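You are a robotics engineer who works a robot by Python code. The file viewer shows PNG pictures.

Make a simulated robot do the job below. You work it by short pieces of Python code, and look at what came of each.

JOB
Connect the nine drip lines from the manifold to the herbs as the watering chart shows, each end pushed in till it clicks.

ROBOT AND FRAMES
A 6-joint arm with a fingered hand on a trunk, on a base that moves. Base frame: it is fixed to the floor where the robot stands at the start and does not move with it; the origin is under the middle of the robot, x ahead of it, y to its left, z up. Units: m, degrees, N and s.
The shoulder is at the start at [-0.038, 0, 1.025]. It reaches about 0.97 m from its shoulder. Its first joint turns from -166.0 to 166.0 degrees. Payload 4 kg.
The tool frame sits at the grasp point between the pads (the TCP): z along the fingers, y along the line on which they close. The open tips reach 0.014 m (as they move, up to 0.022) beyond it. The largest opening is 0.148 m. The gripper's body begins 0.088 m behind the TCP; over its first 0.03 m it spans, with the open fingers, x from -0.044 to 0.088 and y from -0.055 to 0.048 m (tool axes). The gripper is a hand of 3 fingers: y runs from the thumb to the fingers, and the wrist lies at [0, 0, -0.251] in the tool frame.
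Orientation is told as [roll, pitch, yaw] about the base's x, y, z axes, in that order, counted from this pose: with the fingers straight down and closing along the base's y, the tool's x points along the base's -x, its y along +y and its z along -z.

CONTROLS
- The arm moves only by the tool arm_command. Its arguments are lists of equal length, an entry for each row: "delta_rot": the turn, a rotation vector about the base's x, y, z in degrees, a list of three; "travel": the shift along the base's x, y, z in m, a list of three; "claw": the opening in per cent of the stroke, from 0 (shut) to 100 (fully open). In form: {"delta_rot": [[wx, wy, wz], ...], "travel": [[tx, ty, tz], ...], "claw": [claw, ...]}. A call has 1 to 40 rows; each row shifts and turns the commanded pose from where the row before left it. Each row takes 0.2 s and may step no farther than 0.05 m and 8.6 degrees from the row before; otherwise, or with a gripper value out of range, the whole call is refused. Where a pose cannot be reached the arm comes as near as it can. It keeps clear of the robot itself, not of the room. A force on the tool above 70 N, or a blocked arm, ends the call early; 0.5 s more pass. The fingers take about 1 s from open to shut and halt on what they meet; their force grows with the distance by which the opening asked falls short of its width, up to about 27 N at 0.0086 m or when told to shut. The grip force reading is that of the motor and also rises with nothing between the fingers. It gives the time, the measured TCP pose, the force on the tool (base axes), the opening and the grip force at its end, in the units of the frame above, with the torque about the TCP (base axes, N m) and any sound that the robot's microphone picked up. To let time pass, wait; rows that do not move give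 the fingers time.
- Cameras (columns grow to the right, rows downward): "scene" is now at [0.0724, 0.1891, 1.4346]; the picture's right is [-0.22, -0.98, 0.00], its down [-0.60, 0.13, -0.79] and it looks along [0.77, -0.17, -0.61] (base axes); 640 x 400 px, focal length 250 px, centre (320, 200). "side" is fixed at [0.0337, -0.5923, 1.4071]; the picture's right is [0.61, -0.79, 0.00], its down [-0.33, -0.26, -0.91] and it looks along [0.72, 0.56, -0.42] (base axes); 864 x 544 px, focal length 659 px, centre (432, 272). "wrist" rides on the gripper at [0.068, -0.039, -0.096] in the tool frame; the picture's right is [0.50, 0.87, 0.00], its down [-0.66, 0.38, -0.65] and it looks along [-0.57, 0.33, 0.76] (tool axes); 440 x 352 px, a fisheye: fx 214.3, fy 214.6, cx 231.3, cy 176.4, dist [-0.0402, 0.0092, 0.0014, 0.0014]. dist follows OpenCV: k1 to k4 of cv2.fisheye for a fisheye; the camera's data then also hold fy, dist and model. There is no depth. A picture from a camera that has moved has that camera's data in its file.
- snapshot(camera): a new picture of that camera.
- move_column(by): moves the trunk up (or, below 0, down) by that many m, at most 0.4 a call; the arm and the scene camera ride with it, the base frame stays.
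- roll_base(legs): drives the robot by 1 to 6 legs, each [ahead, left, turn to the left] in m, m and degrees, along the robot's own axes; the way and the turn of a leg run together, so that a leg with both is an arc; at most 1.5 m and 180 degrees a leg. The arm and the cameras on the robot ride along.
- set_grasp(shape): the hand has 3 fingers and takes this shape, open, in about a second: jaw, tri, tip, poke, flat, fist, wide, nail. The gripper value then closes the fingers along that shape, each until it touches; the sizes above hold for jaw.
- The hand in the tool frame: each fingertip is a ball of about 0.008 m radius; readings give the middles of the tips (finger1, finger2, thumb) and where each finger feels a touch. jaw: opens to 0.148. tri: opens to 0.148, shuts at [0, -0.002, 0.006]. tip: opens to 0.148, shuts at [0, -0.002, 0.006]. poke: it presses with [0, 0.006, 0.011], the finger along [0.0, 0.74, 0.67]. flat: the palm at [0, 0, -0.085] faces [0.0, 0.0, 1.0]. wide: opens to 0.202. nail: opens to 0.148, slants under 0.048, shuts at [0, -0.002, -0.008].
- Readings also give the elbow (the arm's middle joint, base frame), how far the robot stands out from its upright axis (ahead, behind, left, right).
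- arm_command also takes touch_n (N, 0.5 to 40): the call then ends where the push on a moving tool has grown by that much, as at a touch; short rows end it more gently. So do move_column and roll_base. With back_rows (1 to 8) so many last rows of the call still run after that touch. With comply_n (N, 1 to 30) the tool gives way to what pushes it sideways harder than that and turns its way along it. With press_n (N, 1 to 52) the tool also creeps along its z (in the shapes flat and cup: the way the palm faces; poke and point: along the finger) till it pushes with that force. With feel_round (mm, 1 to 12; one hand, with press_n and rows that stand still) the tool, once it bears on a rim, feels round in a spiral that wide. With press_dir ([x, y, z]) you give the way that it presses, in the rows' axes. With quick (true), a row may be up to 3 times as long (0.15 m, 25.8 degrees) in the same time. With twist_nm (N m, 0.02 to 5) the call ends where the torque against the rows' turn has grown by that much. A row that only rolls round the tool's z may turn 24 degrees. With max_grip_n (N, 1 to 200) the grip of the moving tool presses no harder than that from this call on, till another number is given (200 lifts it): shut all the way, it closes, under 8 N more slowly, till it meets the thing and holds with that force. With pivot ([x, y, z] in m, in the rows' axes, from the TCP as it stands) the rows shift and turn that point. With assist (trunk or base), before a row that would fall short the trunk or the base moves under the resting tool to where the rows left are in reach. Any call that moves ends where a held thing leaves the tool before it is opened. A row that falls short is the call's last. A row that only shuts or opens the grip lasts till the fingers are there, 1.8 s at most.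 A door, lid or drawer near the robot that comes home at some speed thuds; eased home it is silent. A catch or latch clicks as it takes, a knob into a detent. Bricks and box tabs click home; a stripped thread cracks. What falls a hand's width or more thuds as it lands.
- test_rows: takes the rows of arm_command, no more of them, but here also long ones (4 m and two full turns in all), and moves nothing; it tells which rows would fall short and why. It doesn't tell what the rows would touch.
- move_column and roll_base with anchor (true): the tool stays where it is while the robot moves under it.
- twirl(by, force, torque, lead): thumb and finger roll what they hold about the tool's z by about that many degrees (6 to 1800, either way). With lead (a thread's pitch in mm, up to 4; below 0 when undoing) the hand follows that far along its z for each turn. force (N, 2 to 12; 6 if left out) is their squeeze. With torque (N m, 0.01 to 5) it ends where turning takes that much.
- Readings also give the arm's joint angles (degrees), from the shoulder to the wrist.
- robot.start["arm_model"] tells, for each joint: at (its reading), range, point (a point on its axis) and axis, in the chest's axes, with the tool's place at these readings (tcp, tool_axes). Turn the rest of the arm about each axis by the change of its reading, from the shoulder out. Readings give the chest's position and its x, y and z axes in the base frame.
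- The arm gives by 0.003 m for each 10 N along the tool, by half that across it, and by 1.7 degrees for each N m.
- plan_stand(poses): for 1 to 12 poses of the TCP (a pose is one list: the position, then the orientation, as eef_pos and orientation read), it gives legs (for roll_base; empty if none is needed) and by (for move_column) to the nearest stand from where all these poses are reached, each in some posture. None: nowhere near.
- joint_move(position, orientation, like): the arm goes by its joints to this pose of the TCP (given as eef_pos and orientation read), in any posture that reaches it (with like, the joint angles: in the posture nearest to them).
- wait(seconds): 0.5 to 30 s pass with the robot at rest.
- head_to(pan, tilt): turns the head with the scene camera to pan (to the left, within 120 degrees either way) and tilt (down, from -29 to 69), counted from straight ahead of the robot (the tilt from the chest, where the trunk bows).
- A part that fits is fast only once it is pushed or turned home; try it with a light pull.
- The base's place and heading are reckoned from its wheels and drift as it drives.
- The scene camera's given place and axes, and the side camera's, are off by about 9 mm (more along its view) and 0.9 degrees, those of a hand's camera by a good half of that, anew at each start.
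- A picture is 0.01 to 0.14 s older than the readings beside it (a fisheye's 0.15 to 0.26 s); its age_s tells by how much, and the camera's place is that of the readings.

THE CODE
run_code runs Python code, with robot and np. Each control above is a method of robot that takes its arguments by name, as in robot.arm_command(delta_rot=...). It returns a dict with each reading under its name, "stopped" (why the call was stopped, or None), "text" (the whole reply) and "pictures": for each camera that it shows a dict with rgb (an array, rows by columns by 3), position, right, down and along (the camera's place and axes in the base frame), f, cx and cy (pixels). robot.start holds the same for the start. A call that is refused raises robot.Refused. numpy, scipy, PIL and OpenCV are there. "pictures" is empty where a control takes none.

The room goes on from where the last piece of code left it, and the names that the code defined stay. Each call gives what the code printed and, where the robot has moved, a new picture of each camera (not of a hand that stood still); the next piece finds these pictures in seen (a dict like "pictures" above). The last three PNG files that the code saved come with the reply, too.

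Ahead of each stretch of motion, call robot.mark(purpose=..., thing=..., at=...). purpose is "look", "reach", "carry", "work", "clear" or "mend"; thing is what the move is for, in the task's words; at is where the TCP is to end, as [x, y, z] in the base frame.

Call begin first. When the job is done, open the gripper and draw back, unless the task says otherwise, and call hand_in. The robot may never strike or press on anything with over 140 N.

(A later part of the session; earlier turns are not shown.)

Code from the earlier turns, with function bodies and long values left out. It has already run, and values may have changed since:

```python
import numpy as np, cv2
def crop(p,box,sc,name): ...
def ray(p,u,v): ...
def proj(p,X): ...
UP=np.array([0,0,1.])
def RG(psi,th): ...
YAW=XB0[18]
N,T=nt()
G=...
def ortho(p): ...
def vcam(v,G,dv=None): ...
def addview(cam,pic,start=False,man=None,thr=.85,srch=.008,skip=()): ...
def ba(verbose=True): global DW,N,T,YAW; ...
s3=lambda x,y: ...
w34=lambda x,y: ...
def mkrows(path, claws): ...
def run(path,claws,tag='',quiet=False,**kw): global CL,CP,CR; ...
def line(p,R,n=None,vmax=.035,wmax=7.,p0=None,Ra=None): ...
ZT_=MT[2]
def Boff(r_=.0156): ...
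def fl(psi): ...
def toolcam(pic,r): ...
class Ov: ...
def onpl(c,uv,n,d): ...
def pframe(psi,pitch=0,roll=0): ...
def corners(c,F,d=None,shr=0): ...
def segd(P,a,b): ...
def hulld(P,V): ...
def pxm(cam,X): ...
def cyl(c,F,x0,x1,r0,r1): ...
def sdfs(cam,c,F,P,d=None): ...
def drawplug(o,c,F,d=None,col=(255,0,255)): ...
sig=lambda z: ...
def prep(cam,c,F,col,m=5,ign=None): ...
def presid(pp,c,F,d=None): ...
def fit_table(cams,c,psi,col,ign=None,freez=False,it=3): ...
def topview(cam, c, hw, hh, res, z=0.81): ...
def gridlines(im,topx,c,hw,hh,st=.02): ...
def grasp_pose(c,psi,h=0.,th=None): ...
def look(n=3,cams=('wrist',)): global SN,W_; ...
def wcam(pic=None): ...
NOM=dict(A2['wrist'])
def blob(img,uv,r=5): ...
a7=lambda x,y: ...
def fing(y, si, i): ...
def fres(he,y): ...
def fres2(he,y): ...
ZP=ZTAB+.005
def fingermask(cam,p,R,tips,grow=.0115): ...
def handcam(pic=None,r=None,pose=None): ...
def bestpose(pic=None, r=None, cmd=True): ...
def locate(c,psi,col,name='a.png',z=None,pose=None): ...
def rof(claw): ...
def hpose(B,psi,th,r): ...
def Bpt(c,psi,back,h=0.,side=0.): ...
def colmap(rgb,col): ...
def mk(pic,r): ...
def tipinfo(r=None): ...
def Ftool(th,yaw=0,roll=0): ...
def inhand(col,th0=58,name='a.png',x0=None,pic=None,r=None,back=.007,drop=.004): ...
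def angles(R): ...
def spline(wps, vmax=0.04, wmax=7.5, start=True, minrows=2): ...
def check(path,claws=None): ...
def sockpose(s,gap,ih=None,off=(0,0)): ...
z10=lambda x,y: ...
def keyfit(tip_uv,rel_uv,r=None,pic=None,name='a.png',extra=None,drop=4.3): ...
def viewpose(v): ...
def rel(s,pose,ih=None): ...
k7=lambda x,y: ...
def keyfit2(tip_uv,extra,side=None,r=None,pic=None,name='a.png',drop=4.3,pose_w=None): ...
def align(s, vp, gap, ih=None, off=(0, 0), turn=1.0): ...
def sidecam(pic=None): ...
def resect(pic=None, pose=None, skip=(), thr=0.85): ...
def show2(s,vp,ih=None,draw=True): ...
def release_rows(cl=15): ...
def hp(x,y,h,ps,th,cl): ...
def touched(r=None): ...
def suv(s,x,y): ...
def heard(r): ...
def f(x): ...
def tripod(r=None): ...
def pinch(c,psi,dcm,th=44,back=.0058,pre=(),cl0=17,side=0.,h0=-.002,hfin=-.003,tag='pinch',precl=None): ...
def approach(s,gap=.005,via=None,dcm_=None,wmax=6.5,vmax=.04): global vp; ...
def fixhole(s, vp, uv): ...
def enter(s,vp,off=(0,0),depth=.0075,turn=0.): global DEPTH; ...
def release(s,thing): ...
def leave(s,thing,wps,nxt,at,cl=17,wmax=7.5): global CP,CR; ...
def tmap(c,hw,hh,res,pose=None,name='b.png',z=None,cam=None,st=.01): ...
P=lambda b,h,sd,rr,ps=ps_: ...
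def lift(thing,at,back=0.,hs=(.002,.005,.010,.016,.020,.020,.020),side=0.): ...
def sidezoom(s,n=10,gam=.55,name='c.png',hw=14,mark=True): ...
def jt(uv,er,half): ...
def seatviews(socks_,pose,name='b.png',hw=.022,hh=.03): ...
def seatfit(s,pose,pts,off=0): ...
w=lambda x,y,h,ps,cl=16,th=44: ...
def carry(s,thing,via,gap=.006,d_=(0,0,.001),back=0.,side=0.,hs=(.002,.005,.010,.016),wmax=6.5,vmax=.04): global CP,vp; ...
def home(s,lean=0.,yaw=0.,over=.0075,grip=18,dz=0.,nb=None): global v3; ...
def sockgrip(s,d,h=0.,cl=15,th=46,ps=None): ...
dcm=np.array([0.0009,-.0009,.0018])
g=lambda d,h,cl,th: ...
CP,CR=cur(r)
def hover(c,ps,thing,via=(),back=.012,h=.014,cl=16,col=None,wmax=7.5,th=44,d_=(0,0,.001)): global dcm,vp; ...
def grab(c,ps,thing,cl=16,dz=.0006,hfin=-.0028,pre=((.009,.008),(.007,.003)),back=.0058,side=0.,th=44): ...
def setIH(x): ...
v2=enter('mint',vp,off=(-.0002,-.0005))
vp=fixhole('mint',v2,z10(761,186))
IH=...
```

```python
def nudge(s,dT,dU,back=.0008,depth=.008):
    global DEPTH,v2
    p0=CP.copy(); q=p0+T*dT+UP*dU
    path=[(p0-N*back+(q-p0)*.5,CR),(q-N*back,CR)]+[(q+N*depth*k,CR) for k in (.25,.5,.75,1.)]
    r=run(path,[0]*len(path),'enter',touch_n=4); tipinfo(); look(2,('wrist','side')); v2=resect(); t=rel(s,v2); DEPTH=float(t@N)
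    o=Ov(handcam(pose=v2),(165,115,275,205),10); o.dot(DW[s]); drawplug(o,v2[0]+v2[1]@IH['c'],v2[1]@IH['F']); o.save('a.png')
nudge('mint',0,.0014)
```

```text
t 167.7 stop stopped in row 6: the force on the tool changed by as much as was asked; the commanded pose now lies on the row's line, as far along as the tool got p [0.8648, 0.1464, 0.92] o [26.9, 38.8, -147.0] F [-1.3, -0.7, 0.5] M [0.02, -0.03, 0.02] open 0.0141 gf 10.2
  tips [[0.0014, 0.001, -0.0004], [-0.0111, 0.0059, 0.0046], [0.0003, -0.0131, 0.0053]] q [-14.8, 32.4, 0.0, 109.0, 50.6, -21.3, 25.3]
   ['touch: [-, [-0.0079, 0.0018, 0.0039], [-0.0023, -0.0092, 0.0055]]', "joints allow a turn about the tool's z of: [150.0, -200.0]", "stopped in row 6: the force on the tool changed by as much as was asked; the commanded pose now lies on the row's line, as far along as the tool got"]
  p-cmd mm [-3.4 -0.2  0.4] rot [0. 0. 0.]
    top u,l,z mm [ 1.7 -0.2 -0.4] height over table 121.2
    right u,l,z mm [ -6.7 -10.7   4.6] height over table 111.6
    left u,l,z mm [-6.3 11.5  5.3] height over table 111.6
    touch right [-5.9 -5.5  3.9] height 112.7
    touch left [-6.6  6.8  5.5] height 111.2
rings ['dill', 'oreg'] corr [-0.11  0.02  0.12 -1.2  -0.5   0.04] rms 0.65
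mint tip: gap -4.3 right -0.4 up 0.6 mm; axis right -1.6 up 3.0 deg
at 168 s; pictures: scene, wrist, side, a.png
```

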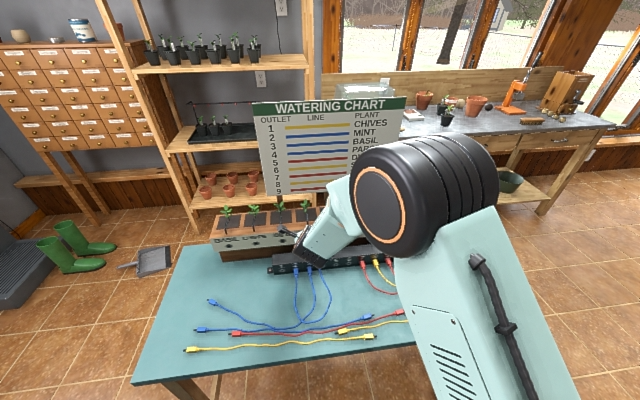

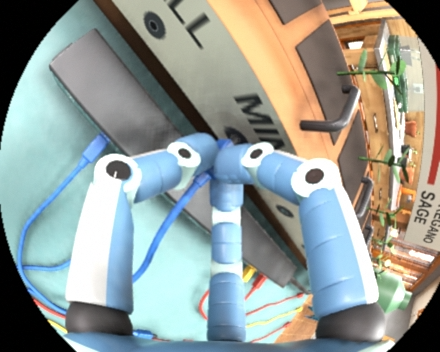

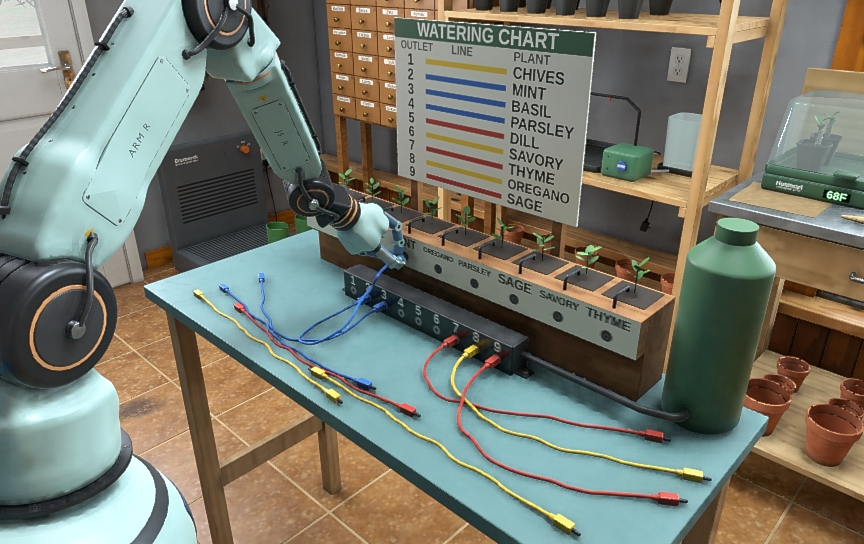

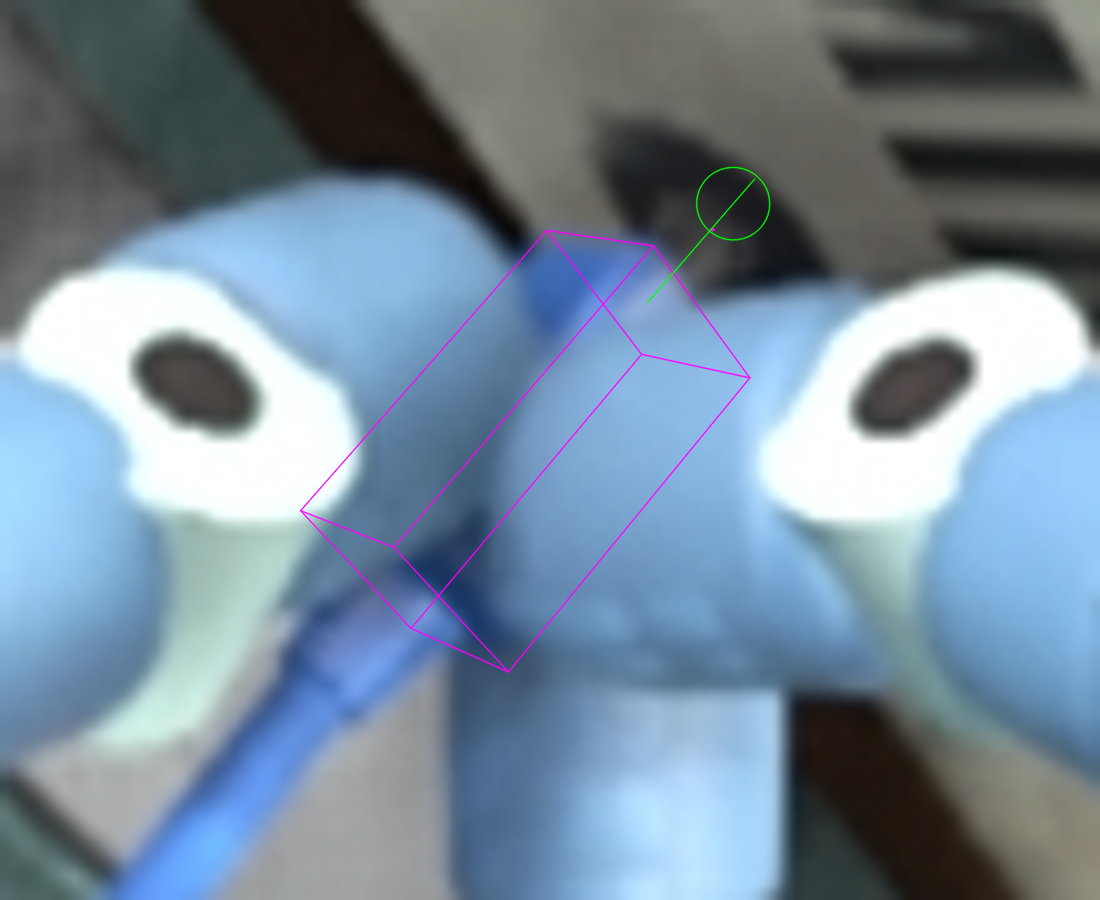

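```python
h=home('mint',lean=0,yaw=-.5,dz=-.0002)
```

```text
t 169.2 stop None p [0.8743, 0.146, 0.9205] o [26.7, 38.7, -147.3] F [-15.0, 0.8, 3.3] M [0.0, 0.09, 0.04] open 0.0146 gf 17.7
  tips [[-0.0002, -0.0005, -0.0022], [-0.0108, 0.005, 0.0049], [0.0003, -0.0131, 0.0053]] q [-14.6, 33.2, 0.0, 106.7, 54.5, -20.2, 21.4]
   ['touch: [[-0.0049, -0.0017, 0.0062], [-0.0094, 0.0009, 0.0037], [-0.0022, -0.0091, 0.005]]', "joints allow a turn about the tool's z of: [150.0, -190.0]", 'heard: snap']
  p-cmd mm [-4.8  0.8  0.7] rot [0.08 0.17 0.33]
    top u,l,z mm [-0.4  0.3 -2.2] height over table 121.4
    right u,l,z mm [-6.9 -9.7  4.9] height over table 111.8
    left u,l,z mm [-6.3 11.5  5.3] height over table 112.1
    touch top [-5.1 -1.   6.2] height 112.2
    touch right [-7.7 -5.5  3.7] height 112.1
    touch left [-6.5  6.8  5. ] height 112.1
HEARD snap
rings ['dill', 'oreg'] corr [-0.06  0.01  0.04 -1.69 -0.17  0.33] rms 0.71
mint tip: gap -12.6 right -0.8 up 2.1 mm; axis right -1.2 up 2.8 deg
at 169 s; pictures: scene, wrist, side, b.png
```

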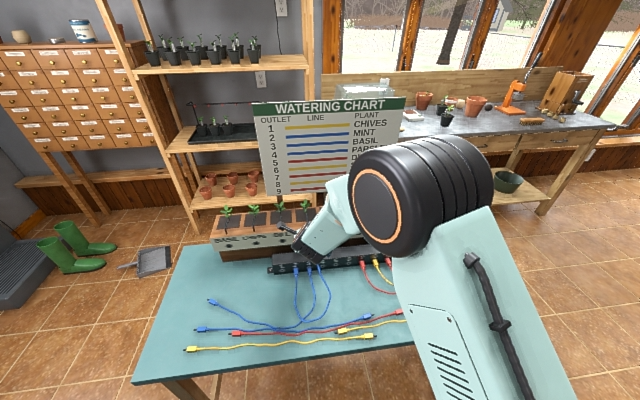

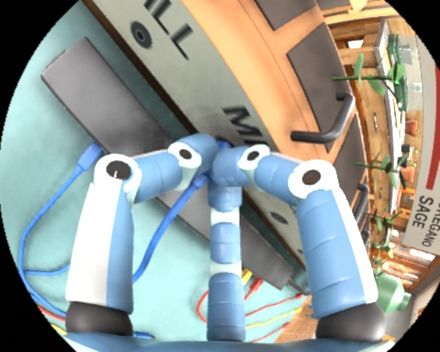

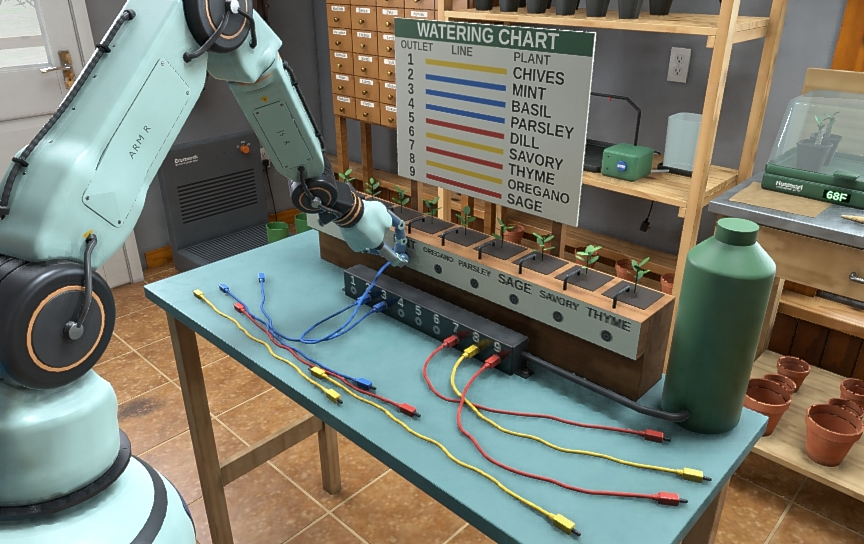

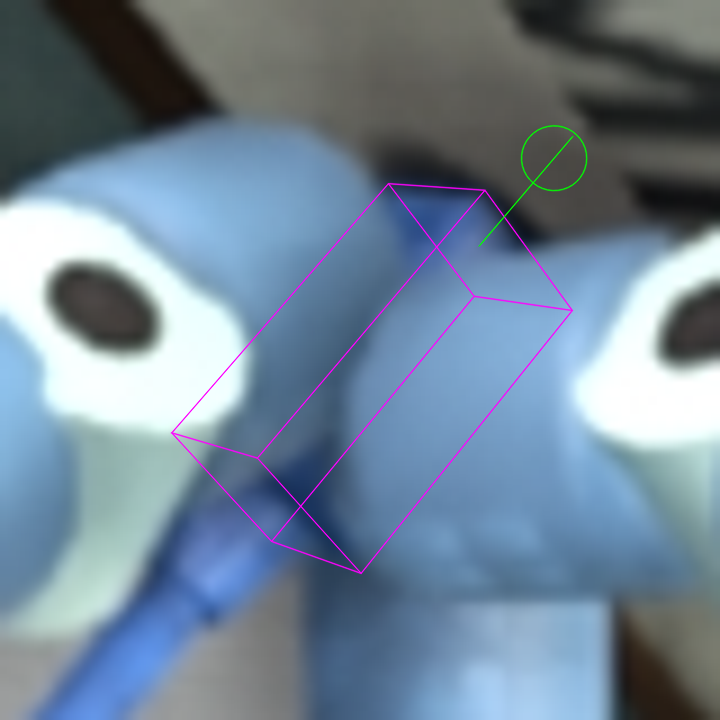

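```python
look(8,('side','scene'))
tmap((.69,.08),.27,.13,.0003,cam=sidecam(),name='b.png',st=.02)
crop(SN['scene'],(170,235,450,365),6,'c.png')
```

```text
at 169 s; pictures: b.png, c.png
```

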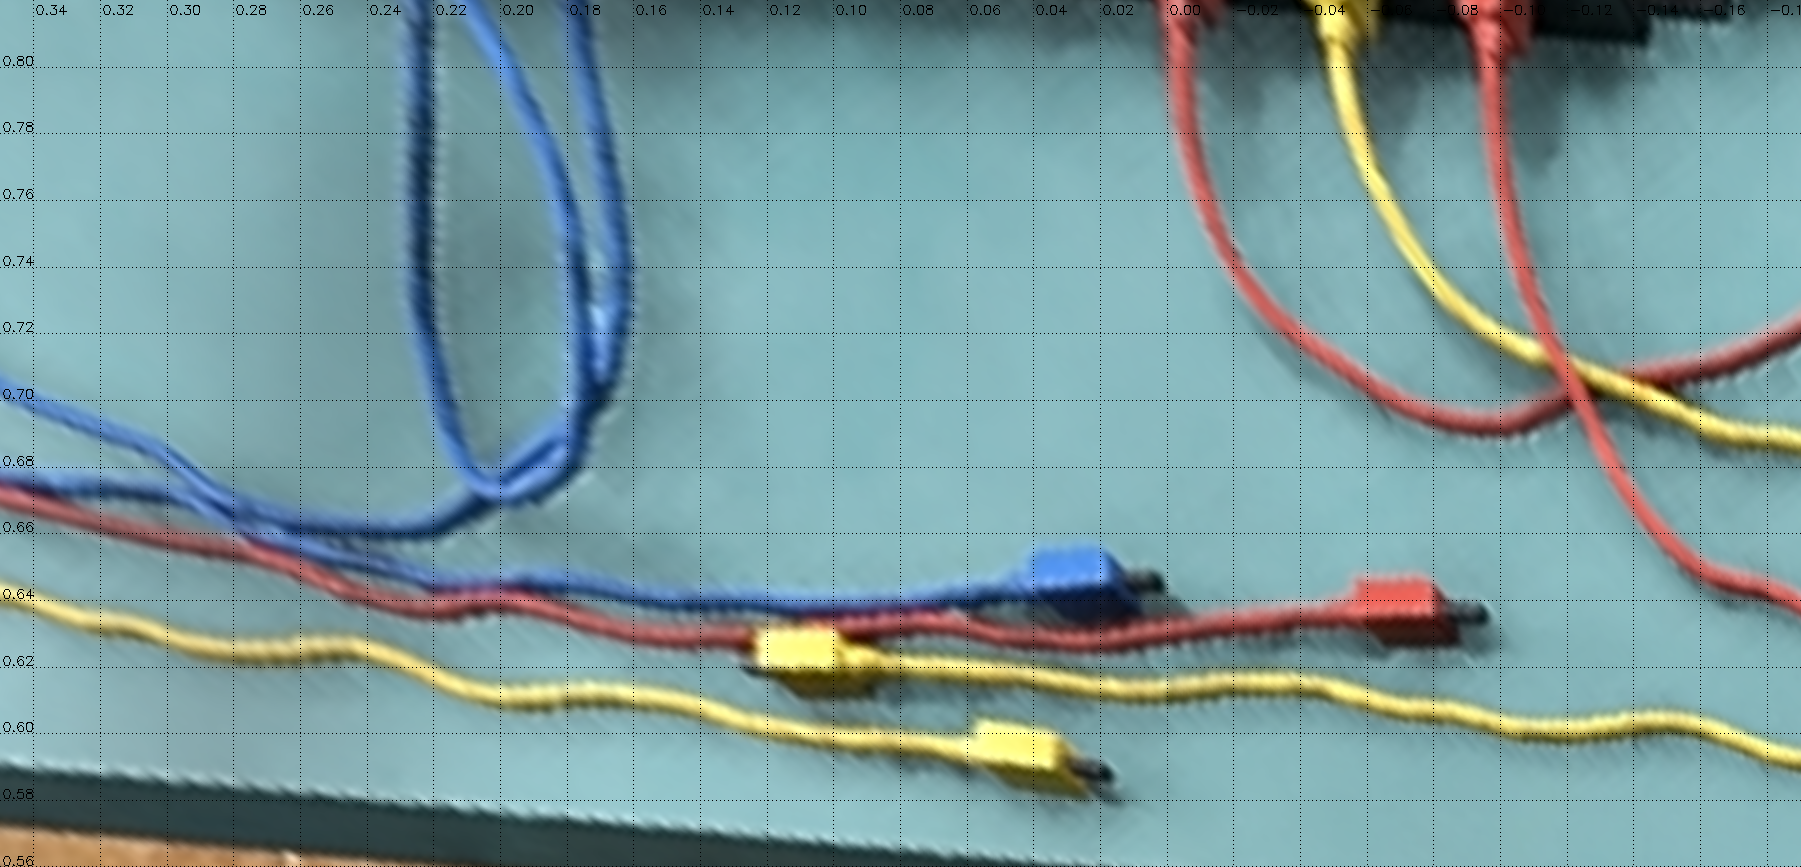

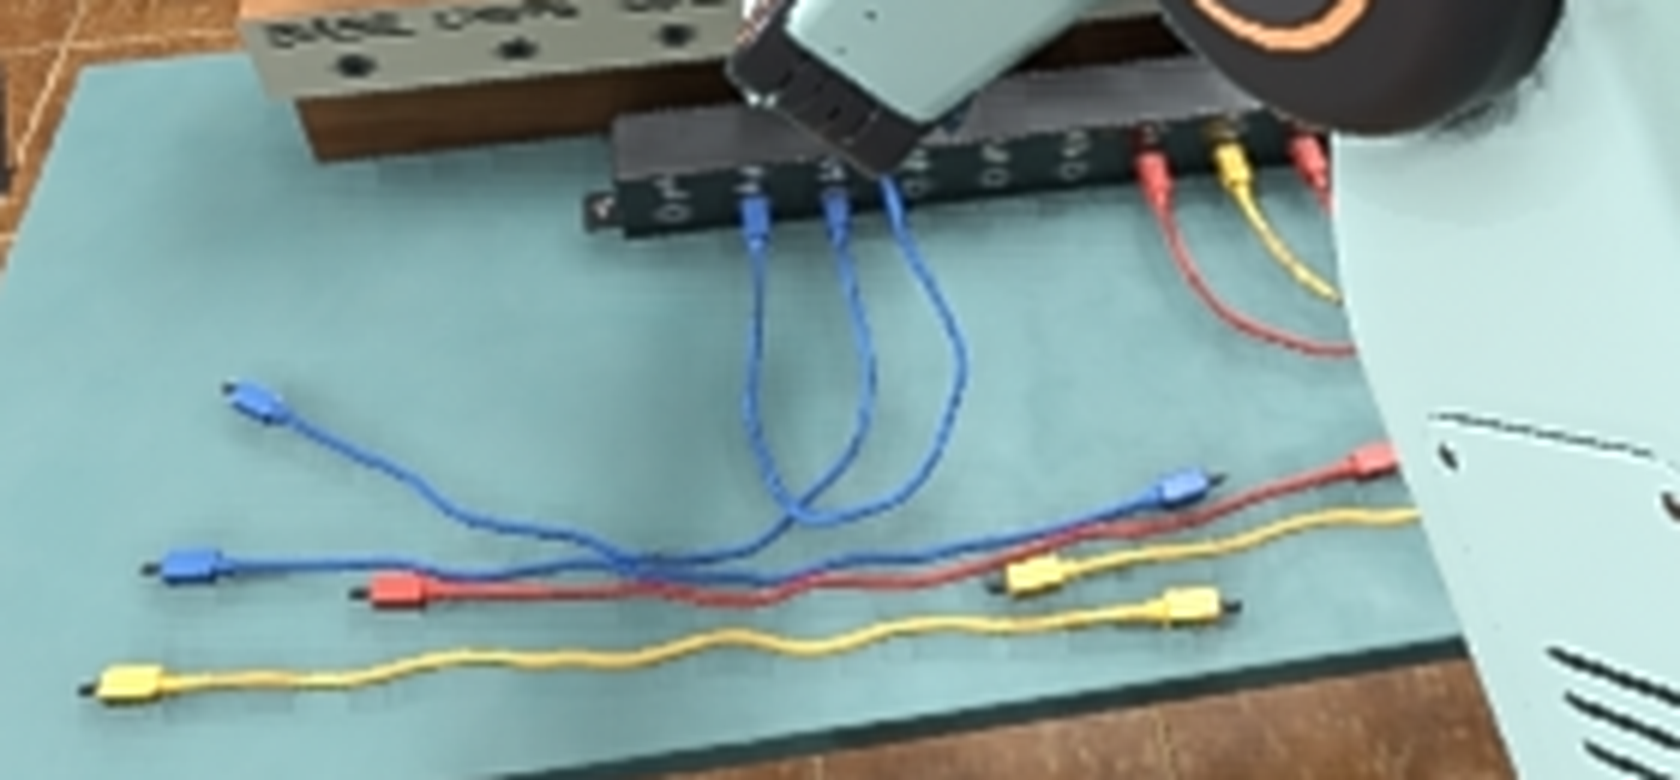

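```python
def letgo(s,thing,up=.004):
    path,cls=release(s,thing); path[-1]=(path[-1][0]+UP*up,path[-1][1])
    r=run(path,[9,13,15,16],'release',quiet=True,max_grip_n=10); print('released',r['stopped'],r['ft_force'],heard(r))
letgo('mint',"blue drip line")
cB,psB=hover(np.array([.6435,.025,ZP]),-85,"blue drip line end",via=[(np.array([.805,.135,.94]),-12,46),(np.array([.71,.06,.90]),-55,44)],col='B',back=.006,h=.016,cl=15)
```

```text
released None [-0.4, 0.1, 0.2] False
14 rows: every row is in reach
fingertips at the last pose, as now bent (base frame): [[0.643, 0.023, 0.843], [0.628, 0.032, 0.829], [0.658, 0.034, 0.828]]
  qmin [-22.  24.   0. 112.  55. -53.  23.] qmax [-16.  39.   0. 124. 118. -22.  41.] max step [2. 2. 0. 5. 8. 4. 3.]
t 173.8 stop None p [0.6443, 0.03, 0.838] o [26.1, 37.0, 134.2] F [-0.6, 0.0, 0.2] M [0.0, 0.02, -0.01] open 0.0231 gf 0.2
  tips [[0.0151, 0.0088, 0.0045], [-0.0172, 0.0101, 0.0058], [-0.0001, -0.0186, 0.006]] q [-21.0, 39.6, 0.0, 115.9, 118.3, -53.2, 40.5]
   ['mean force: [0.07, -0.02, -0.09]', "joints allow a turn about the tool's z of: [130.0, -210.0]"]
  p-cmd mm [1.1 1.7 0.1] rot [-0.19  0.18  0.25]
rings [] corr [0. 0. 0. 0. 0. 0.] rms 0.0
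plug [0.6429 0.0231 0.8053] -83.8 err 0.173 cmd-pose mm [-0.5 -1.2 -0.1]
at 174 s; pictures: scene, wrist, side, a.png, b.png
```

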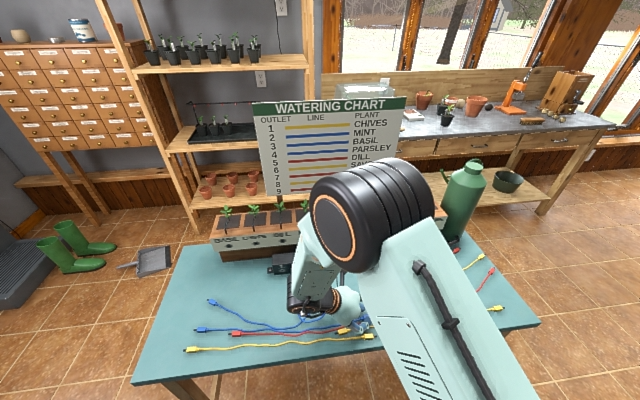

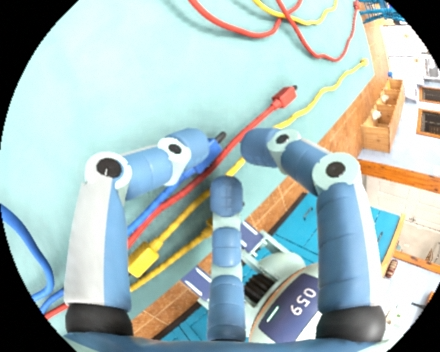

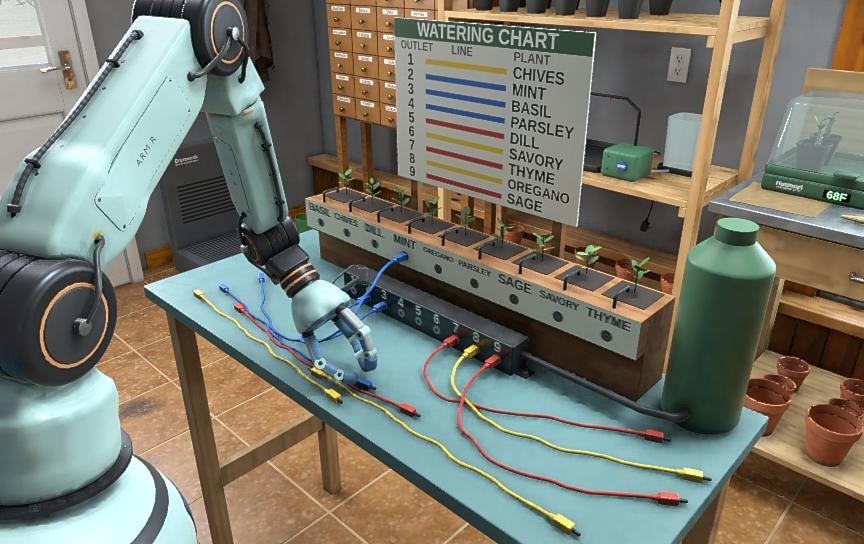

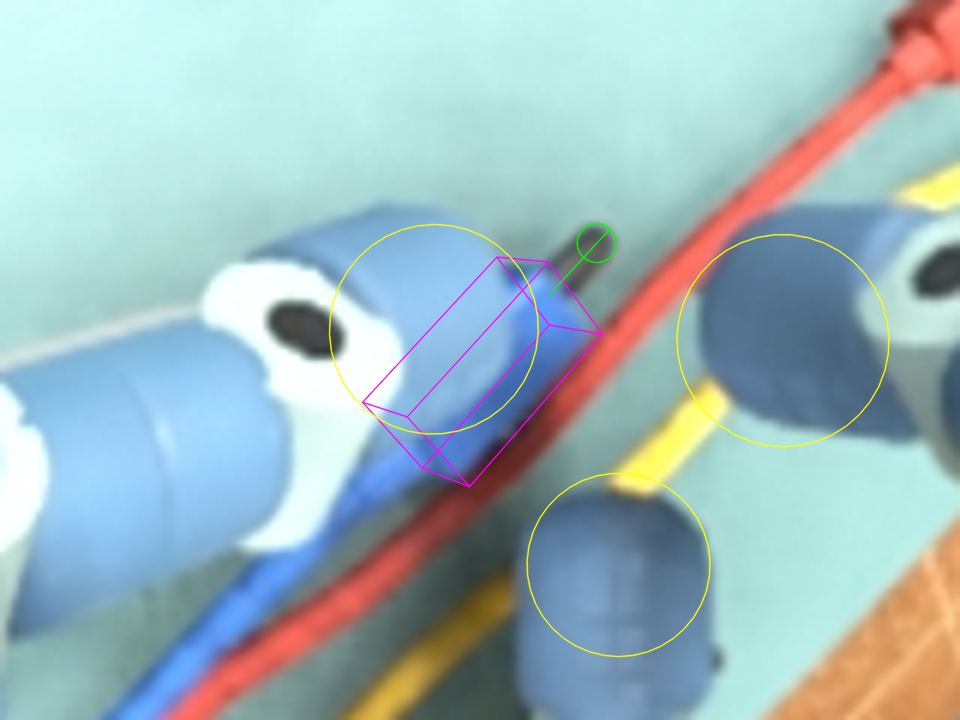

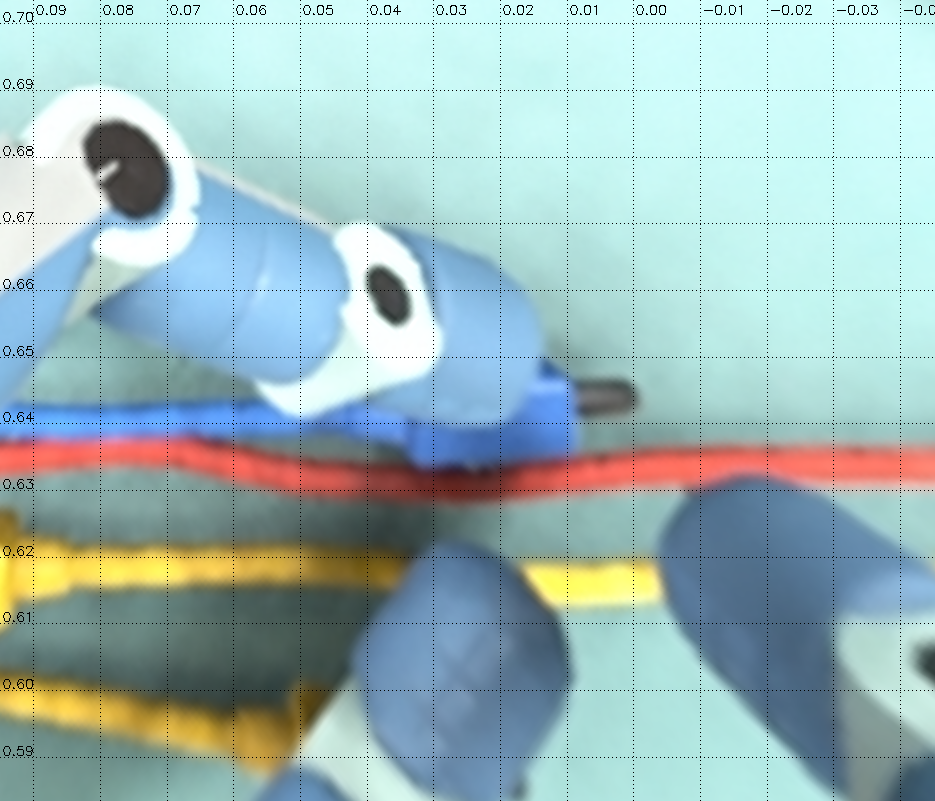

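```python
robot.mark(purpose="reach",thing="blue drip line end",at=[float(v) for v in hp(.665,.031,.004,-80,44,15)[0]])
dcm=dcm+UP*.0005
path=[hp(x,y,h,ps,44,15) for x,y,h,ps in ((.643,.028,.009,-85),(.6435,.027,.0047,-85),(.648,.027,.0045,-84),(.654,.027,.0045,-83),(.661,.027,.002,-82),(.668,.027,.0005,-81),(.667,.029,.002,-80),(.665,.034,.005,-80))]
path+= [path[-1]]*2
r=run(path,[15]*len(path),'nudge'); tipinfo()
look(3,('wrist','side')); vp=resect(pose=bestpose()); cB,psB,dcm=locate([.666,.024],-78,'B',pose=vp); tmap((.66,.03),.07,.06,.00015)
```

```text
t 175.9 stop None p [0.6635, 0.0306, 0.8264] o [26.2, 36.9, 139.2] F [0.8, 0.4, 0.0] M [-0.01, 0.0, -0.02] open 0.0231 gf 0.1
  tips [[0.0151, 0.0088, 0.0045], [-0.0172, 0.0101, 0.0058], [-0.0001, -0.0186, 0.006]] q [-20.6, 41.7, 0.0, 114.2, 113.9, -51.9, 39.6]
   ['mean force: [-0.31, 0.41, 0.55]', "joints allow a turn about the tool's z of: [130.0, -210.0]"]
  p-cmd mm [-1.5  0.5  0.1] rot [-0.2   0.29  0.19]
    top u,l,z mm [17.5 -0.1  4.5] height over table 35.0
    right u,l,z mm [ -9.8 -17.3   5.8] height over table 15.2
    left u,l,z mm [-9.4 16.1  6. ] height over table 15.2
rings [] corr [0. 0. 0. 0. 0. 0.] rms 0.0
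plug [0.6635 0.0234 0.8053] -78.3 err 0.062 cmd-pose mm [ 0.9 -0.2  0.2]
at 176 s; pictures: scene, wrist, side, a.png, b.png
```

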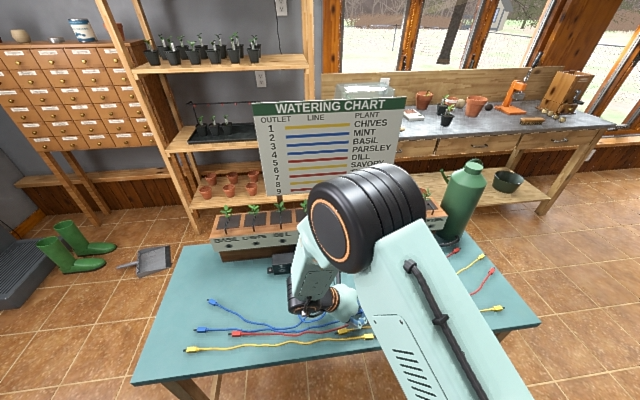

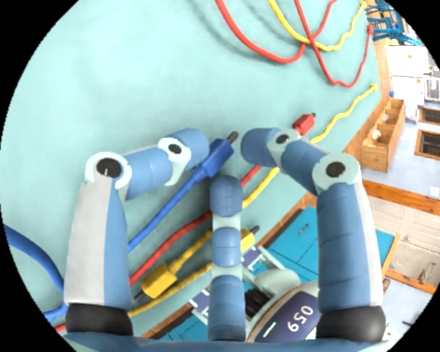

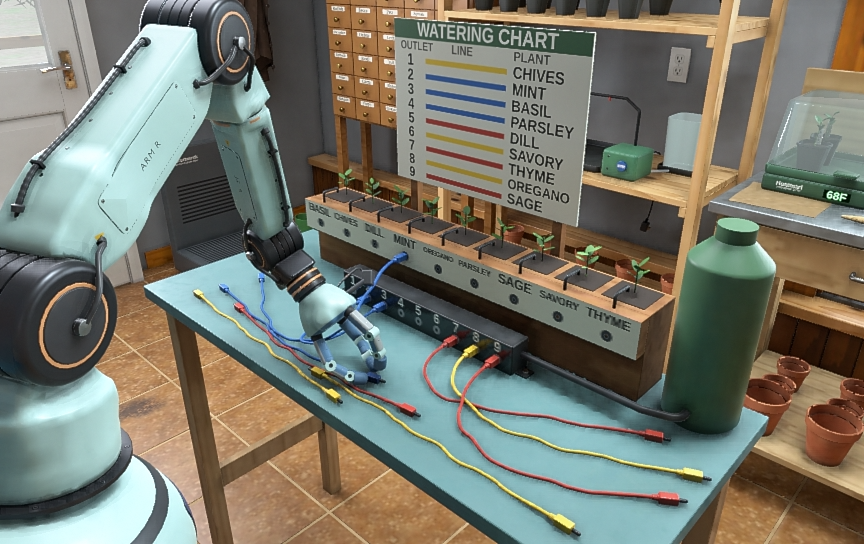

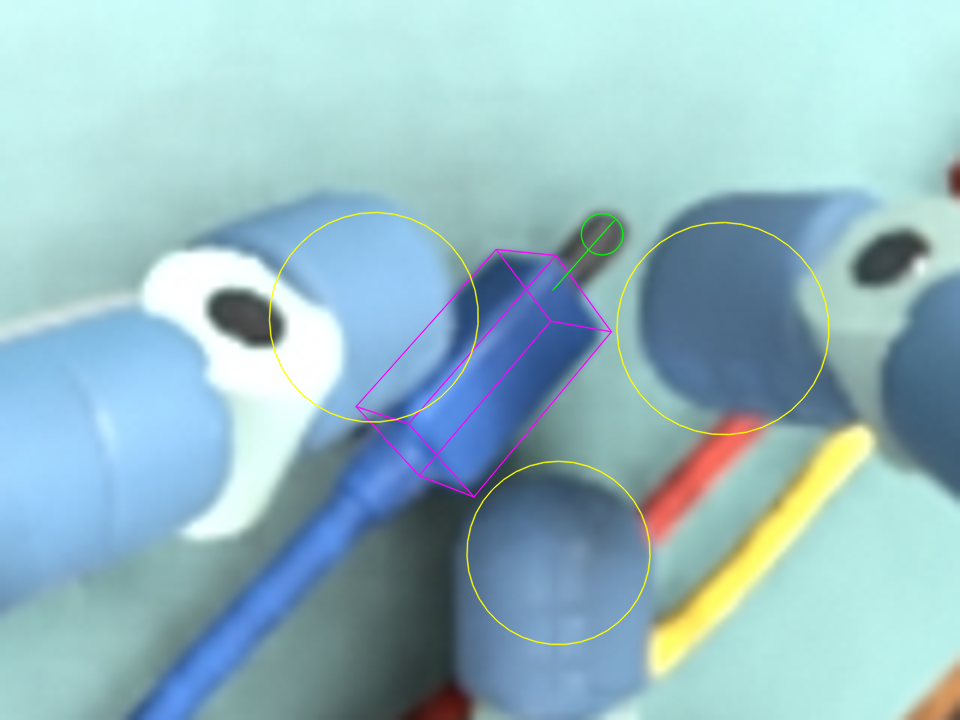

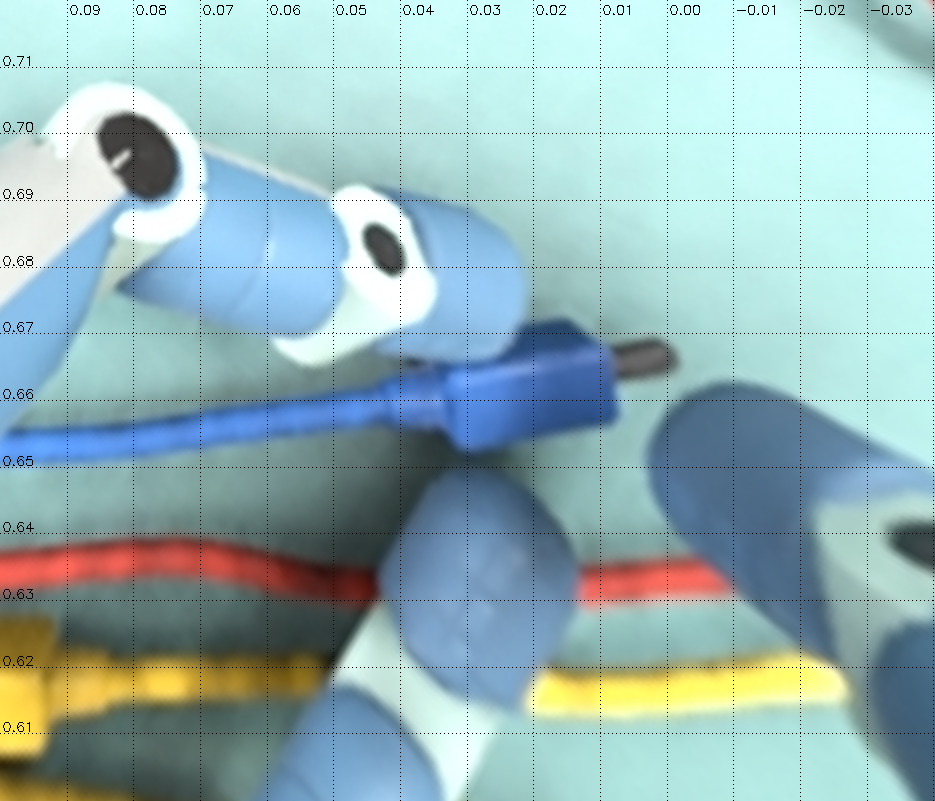

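```python
ok=grab(cB,psB,"blue drip line end",cl=15,dz=.0003,pre=((.008,.003),))
```

```text
t 178.5 stop None p [0.6634, 0.0277, 0.8177] o [26.2, 37.0, 140.9] F [0.3, -0.8, 1.6] M [-0.01, -0.03, -0.02] open 0.0153 gf 7.9
  tips [[0.004, 0.0018, 0.0015], [-0.0111, 0.0075, 0.0038], [-0.0003, -0.0126, 0.0045]] q [-20.4, 42.4, 0.0, 115.2, 111.1, -50.8, 41.3]
   ['mean force: [0.01, 0.36, 1.94]', 'touch: [[-0.0014, 0.0045, 0.0093], [-0.0082, 0.0031, 0.0043], [-0.0028, -0.0083, 0.0037]]', "joints allow a turn about the tool's z of: [130.0, -210.0]"]
  p-cmd mm [-0.1  0.5  0.2] rot [-0.27  0.2   0.16]
    top u,l,z mm [4.4 0.4 1.5] height over table 19.4
    right u,l,z mm [ -5.9 -12.    3.8] height over table 10.6
    left u,l,z mm [-6.6 10.8  4.5] height over table 9.6
    touch top [ 1.  -4.6  9.3] height 11.5
    touch right [-5.6 -6.8  4.3] height 10.5
    touch left [-6.6  5.8  3.7] height 10.1
gf 9.9 F [-0.7, -0.5, 3.0] open 0.015
    top u,l,z mm [4.4 0.4 1.5] height over table 19.6
    right u,l,z mm [ -5.9 -12.    3.8] height over table 10.8
    left u,l,z mm [-6.6 10.8  4.5] height over table 9.8
    touch top [ 1.7 -1.   8.4] height 12.8
    touch right [-4.8 -6.5  4. ] height 11.4
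    touch left [-6.4  5.2  4.1] height 10.1
True
at 179 s; pictures: scene, wrist, side, a.png
```

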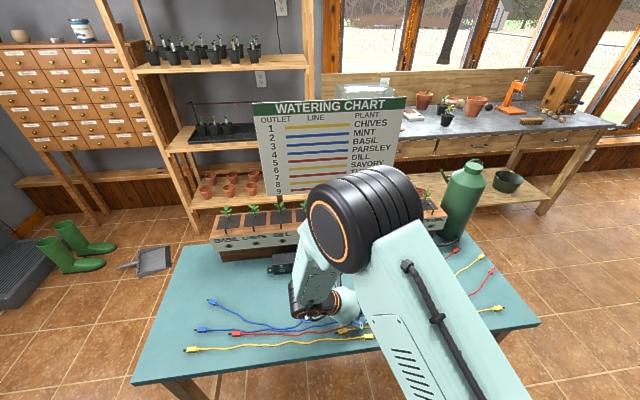

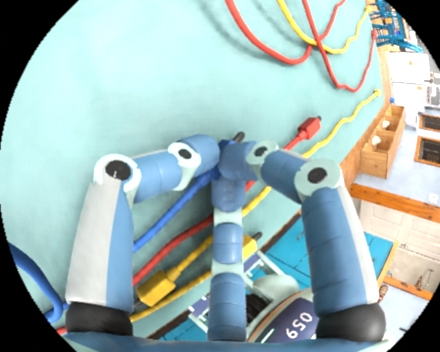

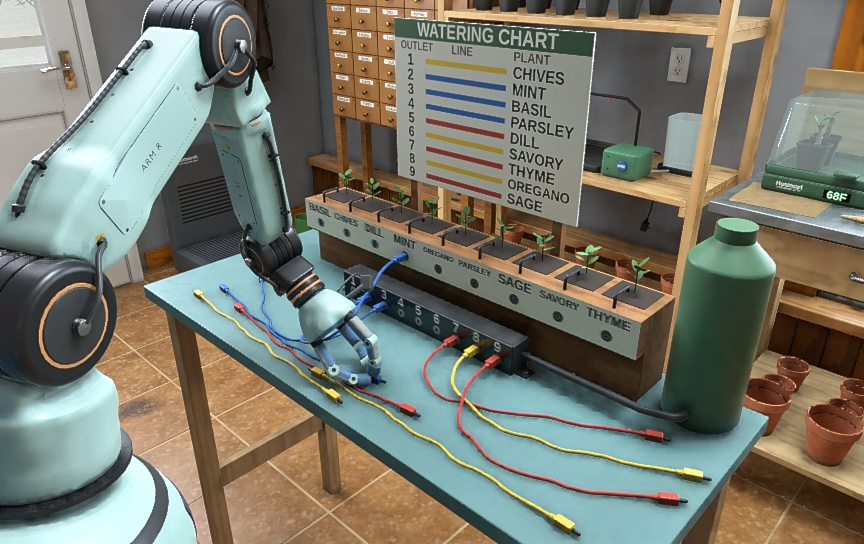

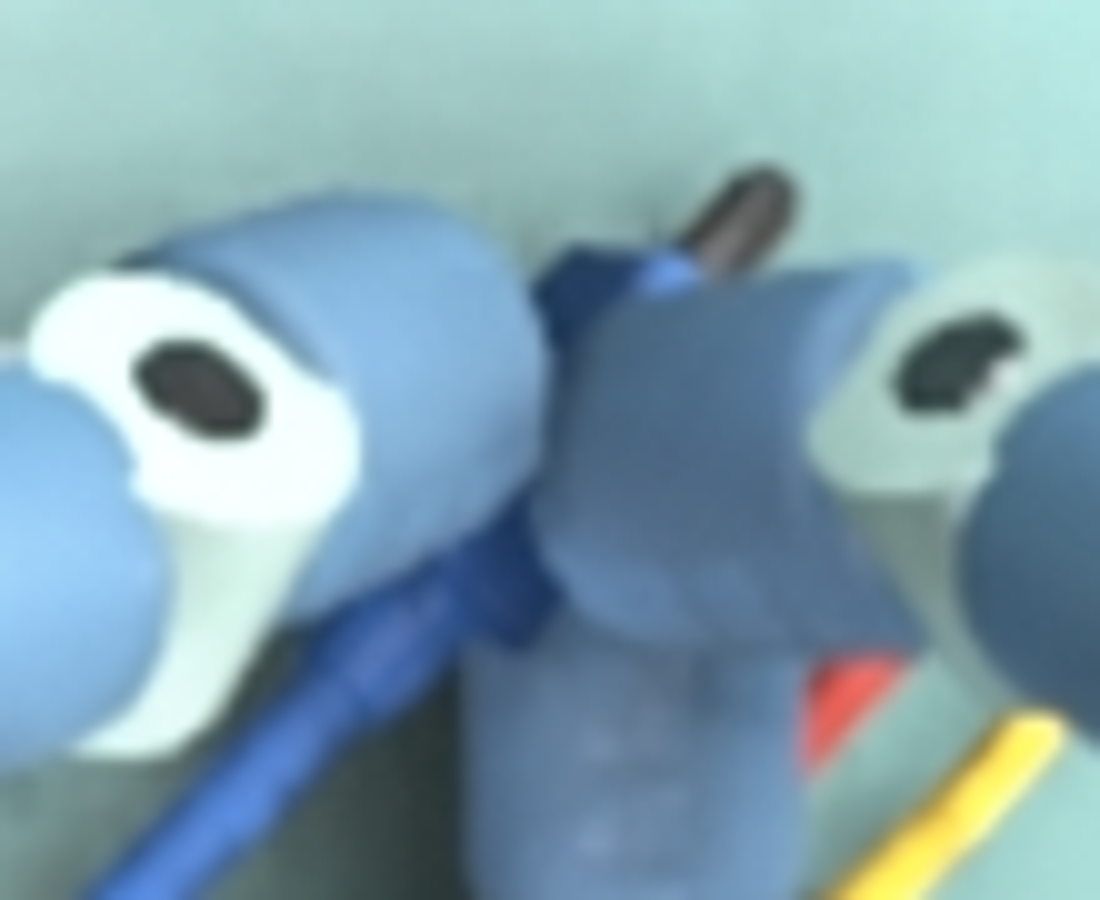

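```python
look(3,('scene','side','wrist'))
sc_=vcam(dict(cam='scene',pic=ortho(SN['scene']),start=False,d=np.zeros(6)),G); cs=sidecam()
for k in('o1','o5','o7'): print(k,np.round(proj(sc_,DW[k]),1))
poly=np.array([(396,259),(388,266),(378,277),(368,291),(357,307),(346,321),(334,331),(318,339),(302,342)],float)
for uv in [(318.3,267.5),(324.2,281.7),(330.3,295),(328.3,306.7),(320.8,317.5),(308.3,322)]:
    o,d=ray(sc_,*uv); best=None
    for z in np.arange(.80,.92,.001):
        X=o+d*(z-o[2])/d[2]; p=proj(cs,X); e=min(float(segd(p[None],poly[i],poly[i+1])[0]) for i in range(len(poly)-1))
        if best is None or e<best[0]: best=(e,X)
    print(uv,round(best[0],1),np.round(best[1],3))
R=RG(YAW-1,45); p=DW['o4']-N*.005-R@IH['tip']
eT=np.array([0,-1.,0])
print('cam',np.round(p+R@NOM['position'],3),'thumb',[np.round(p+R@(eT*r_+ZT_*z_),3) for r_,z_ in((.013,.0045),(.026,-.014),(.0475,-.039),(.04,-.09))])
```

```text
o1 [281.5 270.3]
o5 [335.2 264.4]
o7 [361.2 261.6]
(318.3, 267.5) 0.1 [0.781 0.134 0.885]
(324.2, 281.7) 0.0 [0.739 0.125 0.869]
(330.3, 295) 0.2 [0.7   0.117 0.858]
(328.3, 306.7) 0.2 [0.676 0.129 0.843]
(320.8, 317.5) 0.1 [0.658 0.154 0.828]
(308.3, 322) 0.1 [0.663 0.189 0.809]
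cam [0.767 0.184 0.929] thumb [array([0.799, 0.124, 0.826]), array([0.783, 0.137, 0.834]), array([0.76 , 0.158, 0.844]), array([0.726, 0.155, 0.883])]
at 179 s; pictures: none, as the robot has not moved
```

```python
IH=setIH([45,0,0,6.5,-1,-5.2])
pg,ps,th=sockpose('o4',.006)
robot.mark(purpose="carry",thing="blue drip line to outlet 4",at=[float(v) for v in pg])
p0=CP.copy(); up=[(p0+UP*h,CR) for h in (.002,.005,.010,.016)]; CP=up[-1][0].copy()
W1=pg-N*.008+T*.040+UP*.003
path=up+spline([(np.array([.70,.033,.846]),-52,44),(np.array([.752,.048,.845]),-17,th),(W1,ps,th)],wmax=6.5); CP=p0
check(path); path+=[path[-1]]*2
r=run(path,[0]*len(path),'carry'); tipinfo()
look(3,('wrist','side')); vp=resect(); rel('o5',vp); Ov(handcam(),(165,115,275,205),10).save('a.png'); sidezoom('o5')
```

```text
18 rows: every row is in reach
fingertips at the last pose, as now bent (base frame): [[0.79, 0.076, 0.839], [0.784, 0.064, 0.83], [0.785, 0.088, 0.829]]
  qmin [-20.  35.   0. 115.  17. -51.  40.] qmax [ -7.  42.   0. 130. 112. -35.  55.] max step [ 2.  1.  0.  2. 10.  2.  2.]
t 183.1 stop None p [0.7869, 0.0769, 0.8359] o [26.8, 37.8, -145.6] F [-0.2, 0.7, 0.0] M [-0.01, 0.0, -0.01] open 0.014 gf 9.9
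  tips [[0.0028, 0.0009, -0.0003], [-0.009, 0.008, 0.0039], [-0.0005, -0.0131, 0.0047]] q [-7.0, 37.3, 0.0, 124.5, 16.3, -35.6, 54.5]
   ['mean force: [0.15, 0.27, 0.22]', 'touch: [[-0.0022, 0.0028, 0.0064], [-0.007, 0.0024, 0.0042], [-0.0022, -0.0075, 0.0043]]', "joints allow a turn about the tool's z of: [110.0, -220.0]"]
  p-cmd mm [ 0.   1.5 -0.5] rot [-0.13 -0.14  0.39]
    top u,l,z mm [ 2.9  0.6 -0.3] height over table 37.8
    right u,l,z mm [ -3.8 -11.4   3.9] height over table 30.2
    left u,l,z mm [-7.  11.1  4.7] height over table 27.3
    touch top [-0.5 -3.5  6.4] height 30.7
    touch right [-4.9 -5.6  4.2] height 29.2
    touch left [-5.7  5.4  4.3] height 28.5
rings ['oreg', 'pars', 'sage', 'savory', 'o4', 'o5'] corr [-0.14  0.03 -0.1  -1.41  0.04 -0.94] rms 0.65
o5 tip: gap 15.7 right -5.7 up 2.0 mm; axis right -0.3 up 0.1 deg
at 183 s; pictures: scene, wrist, side, a.png, c.png
```

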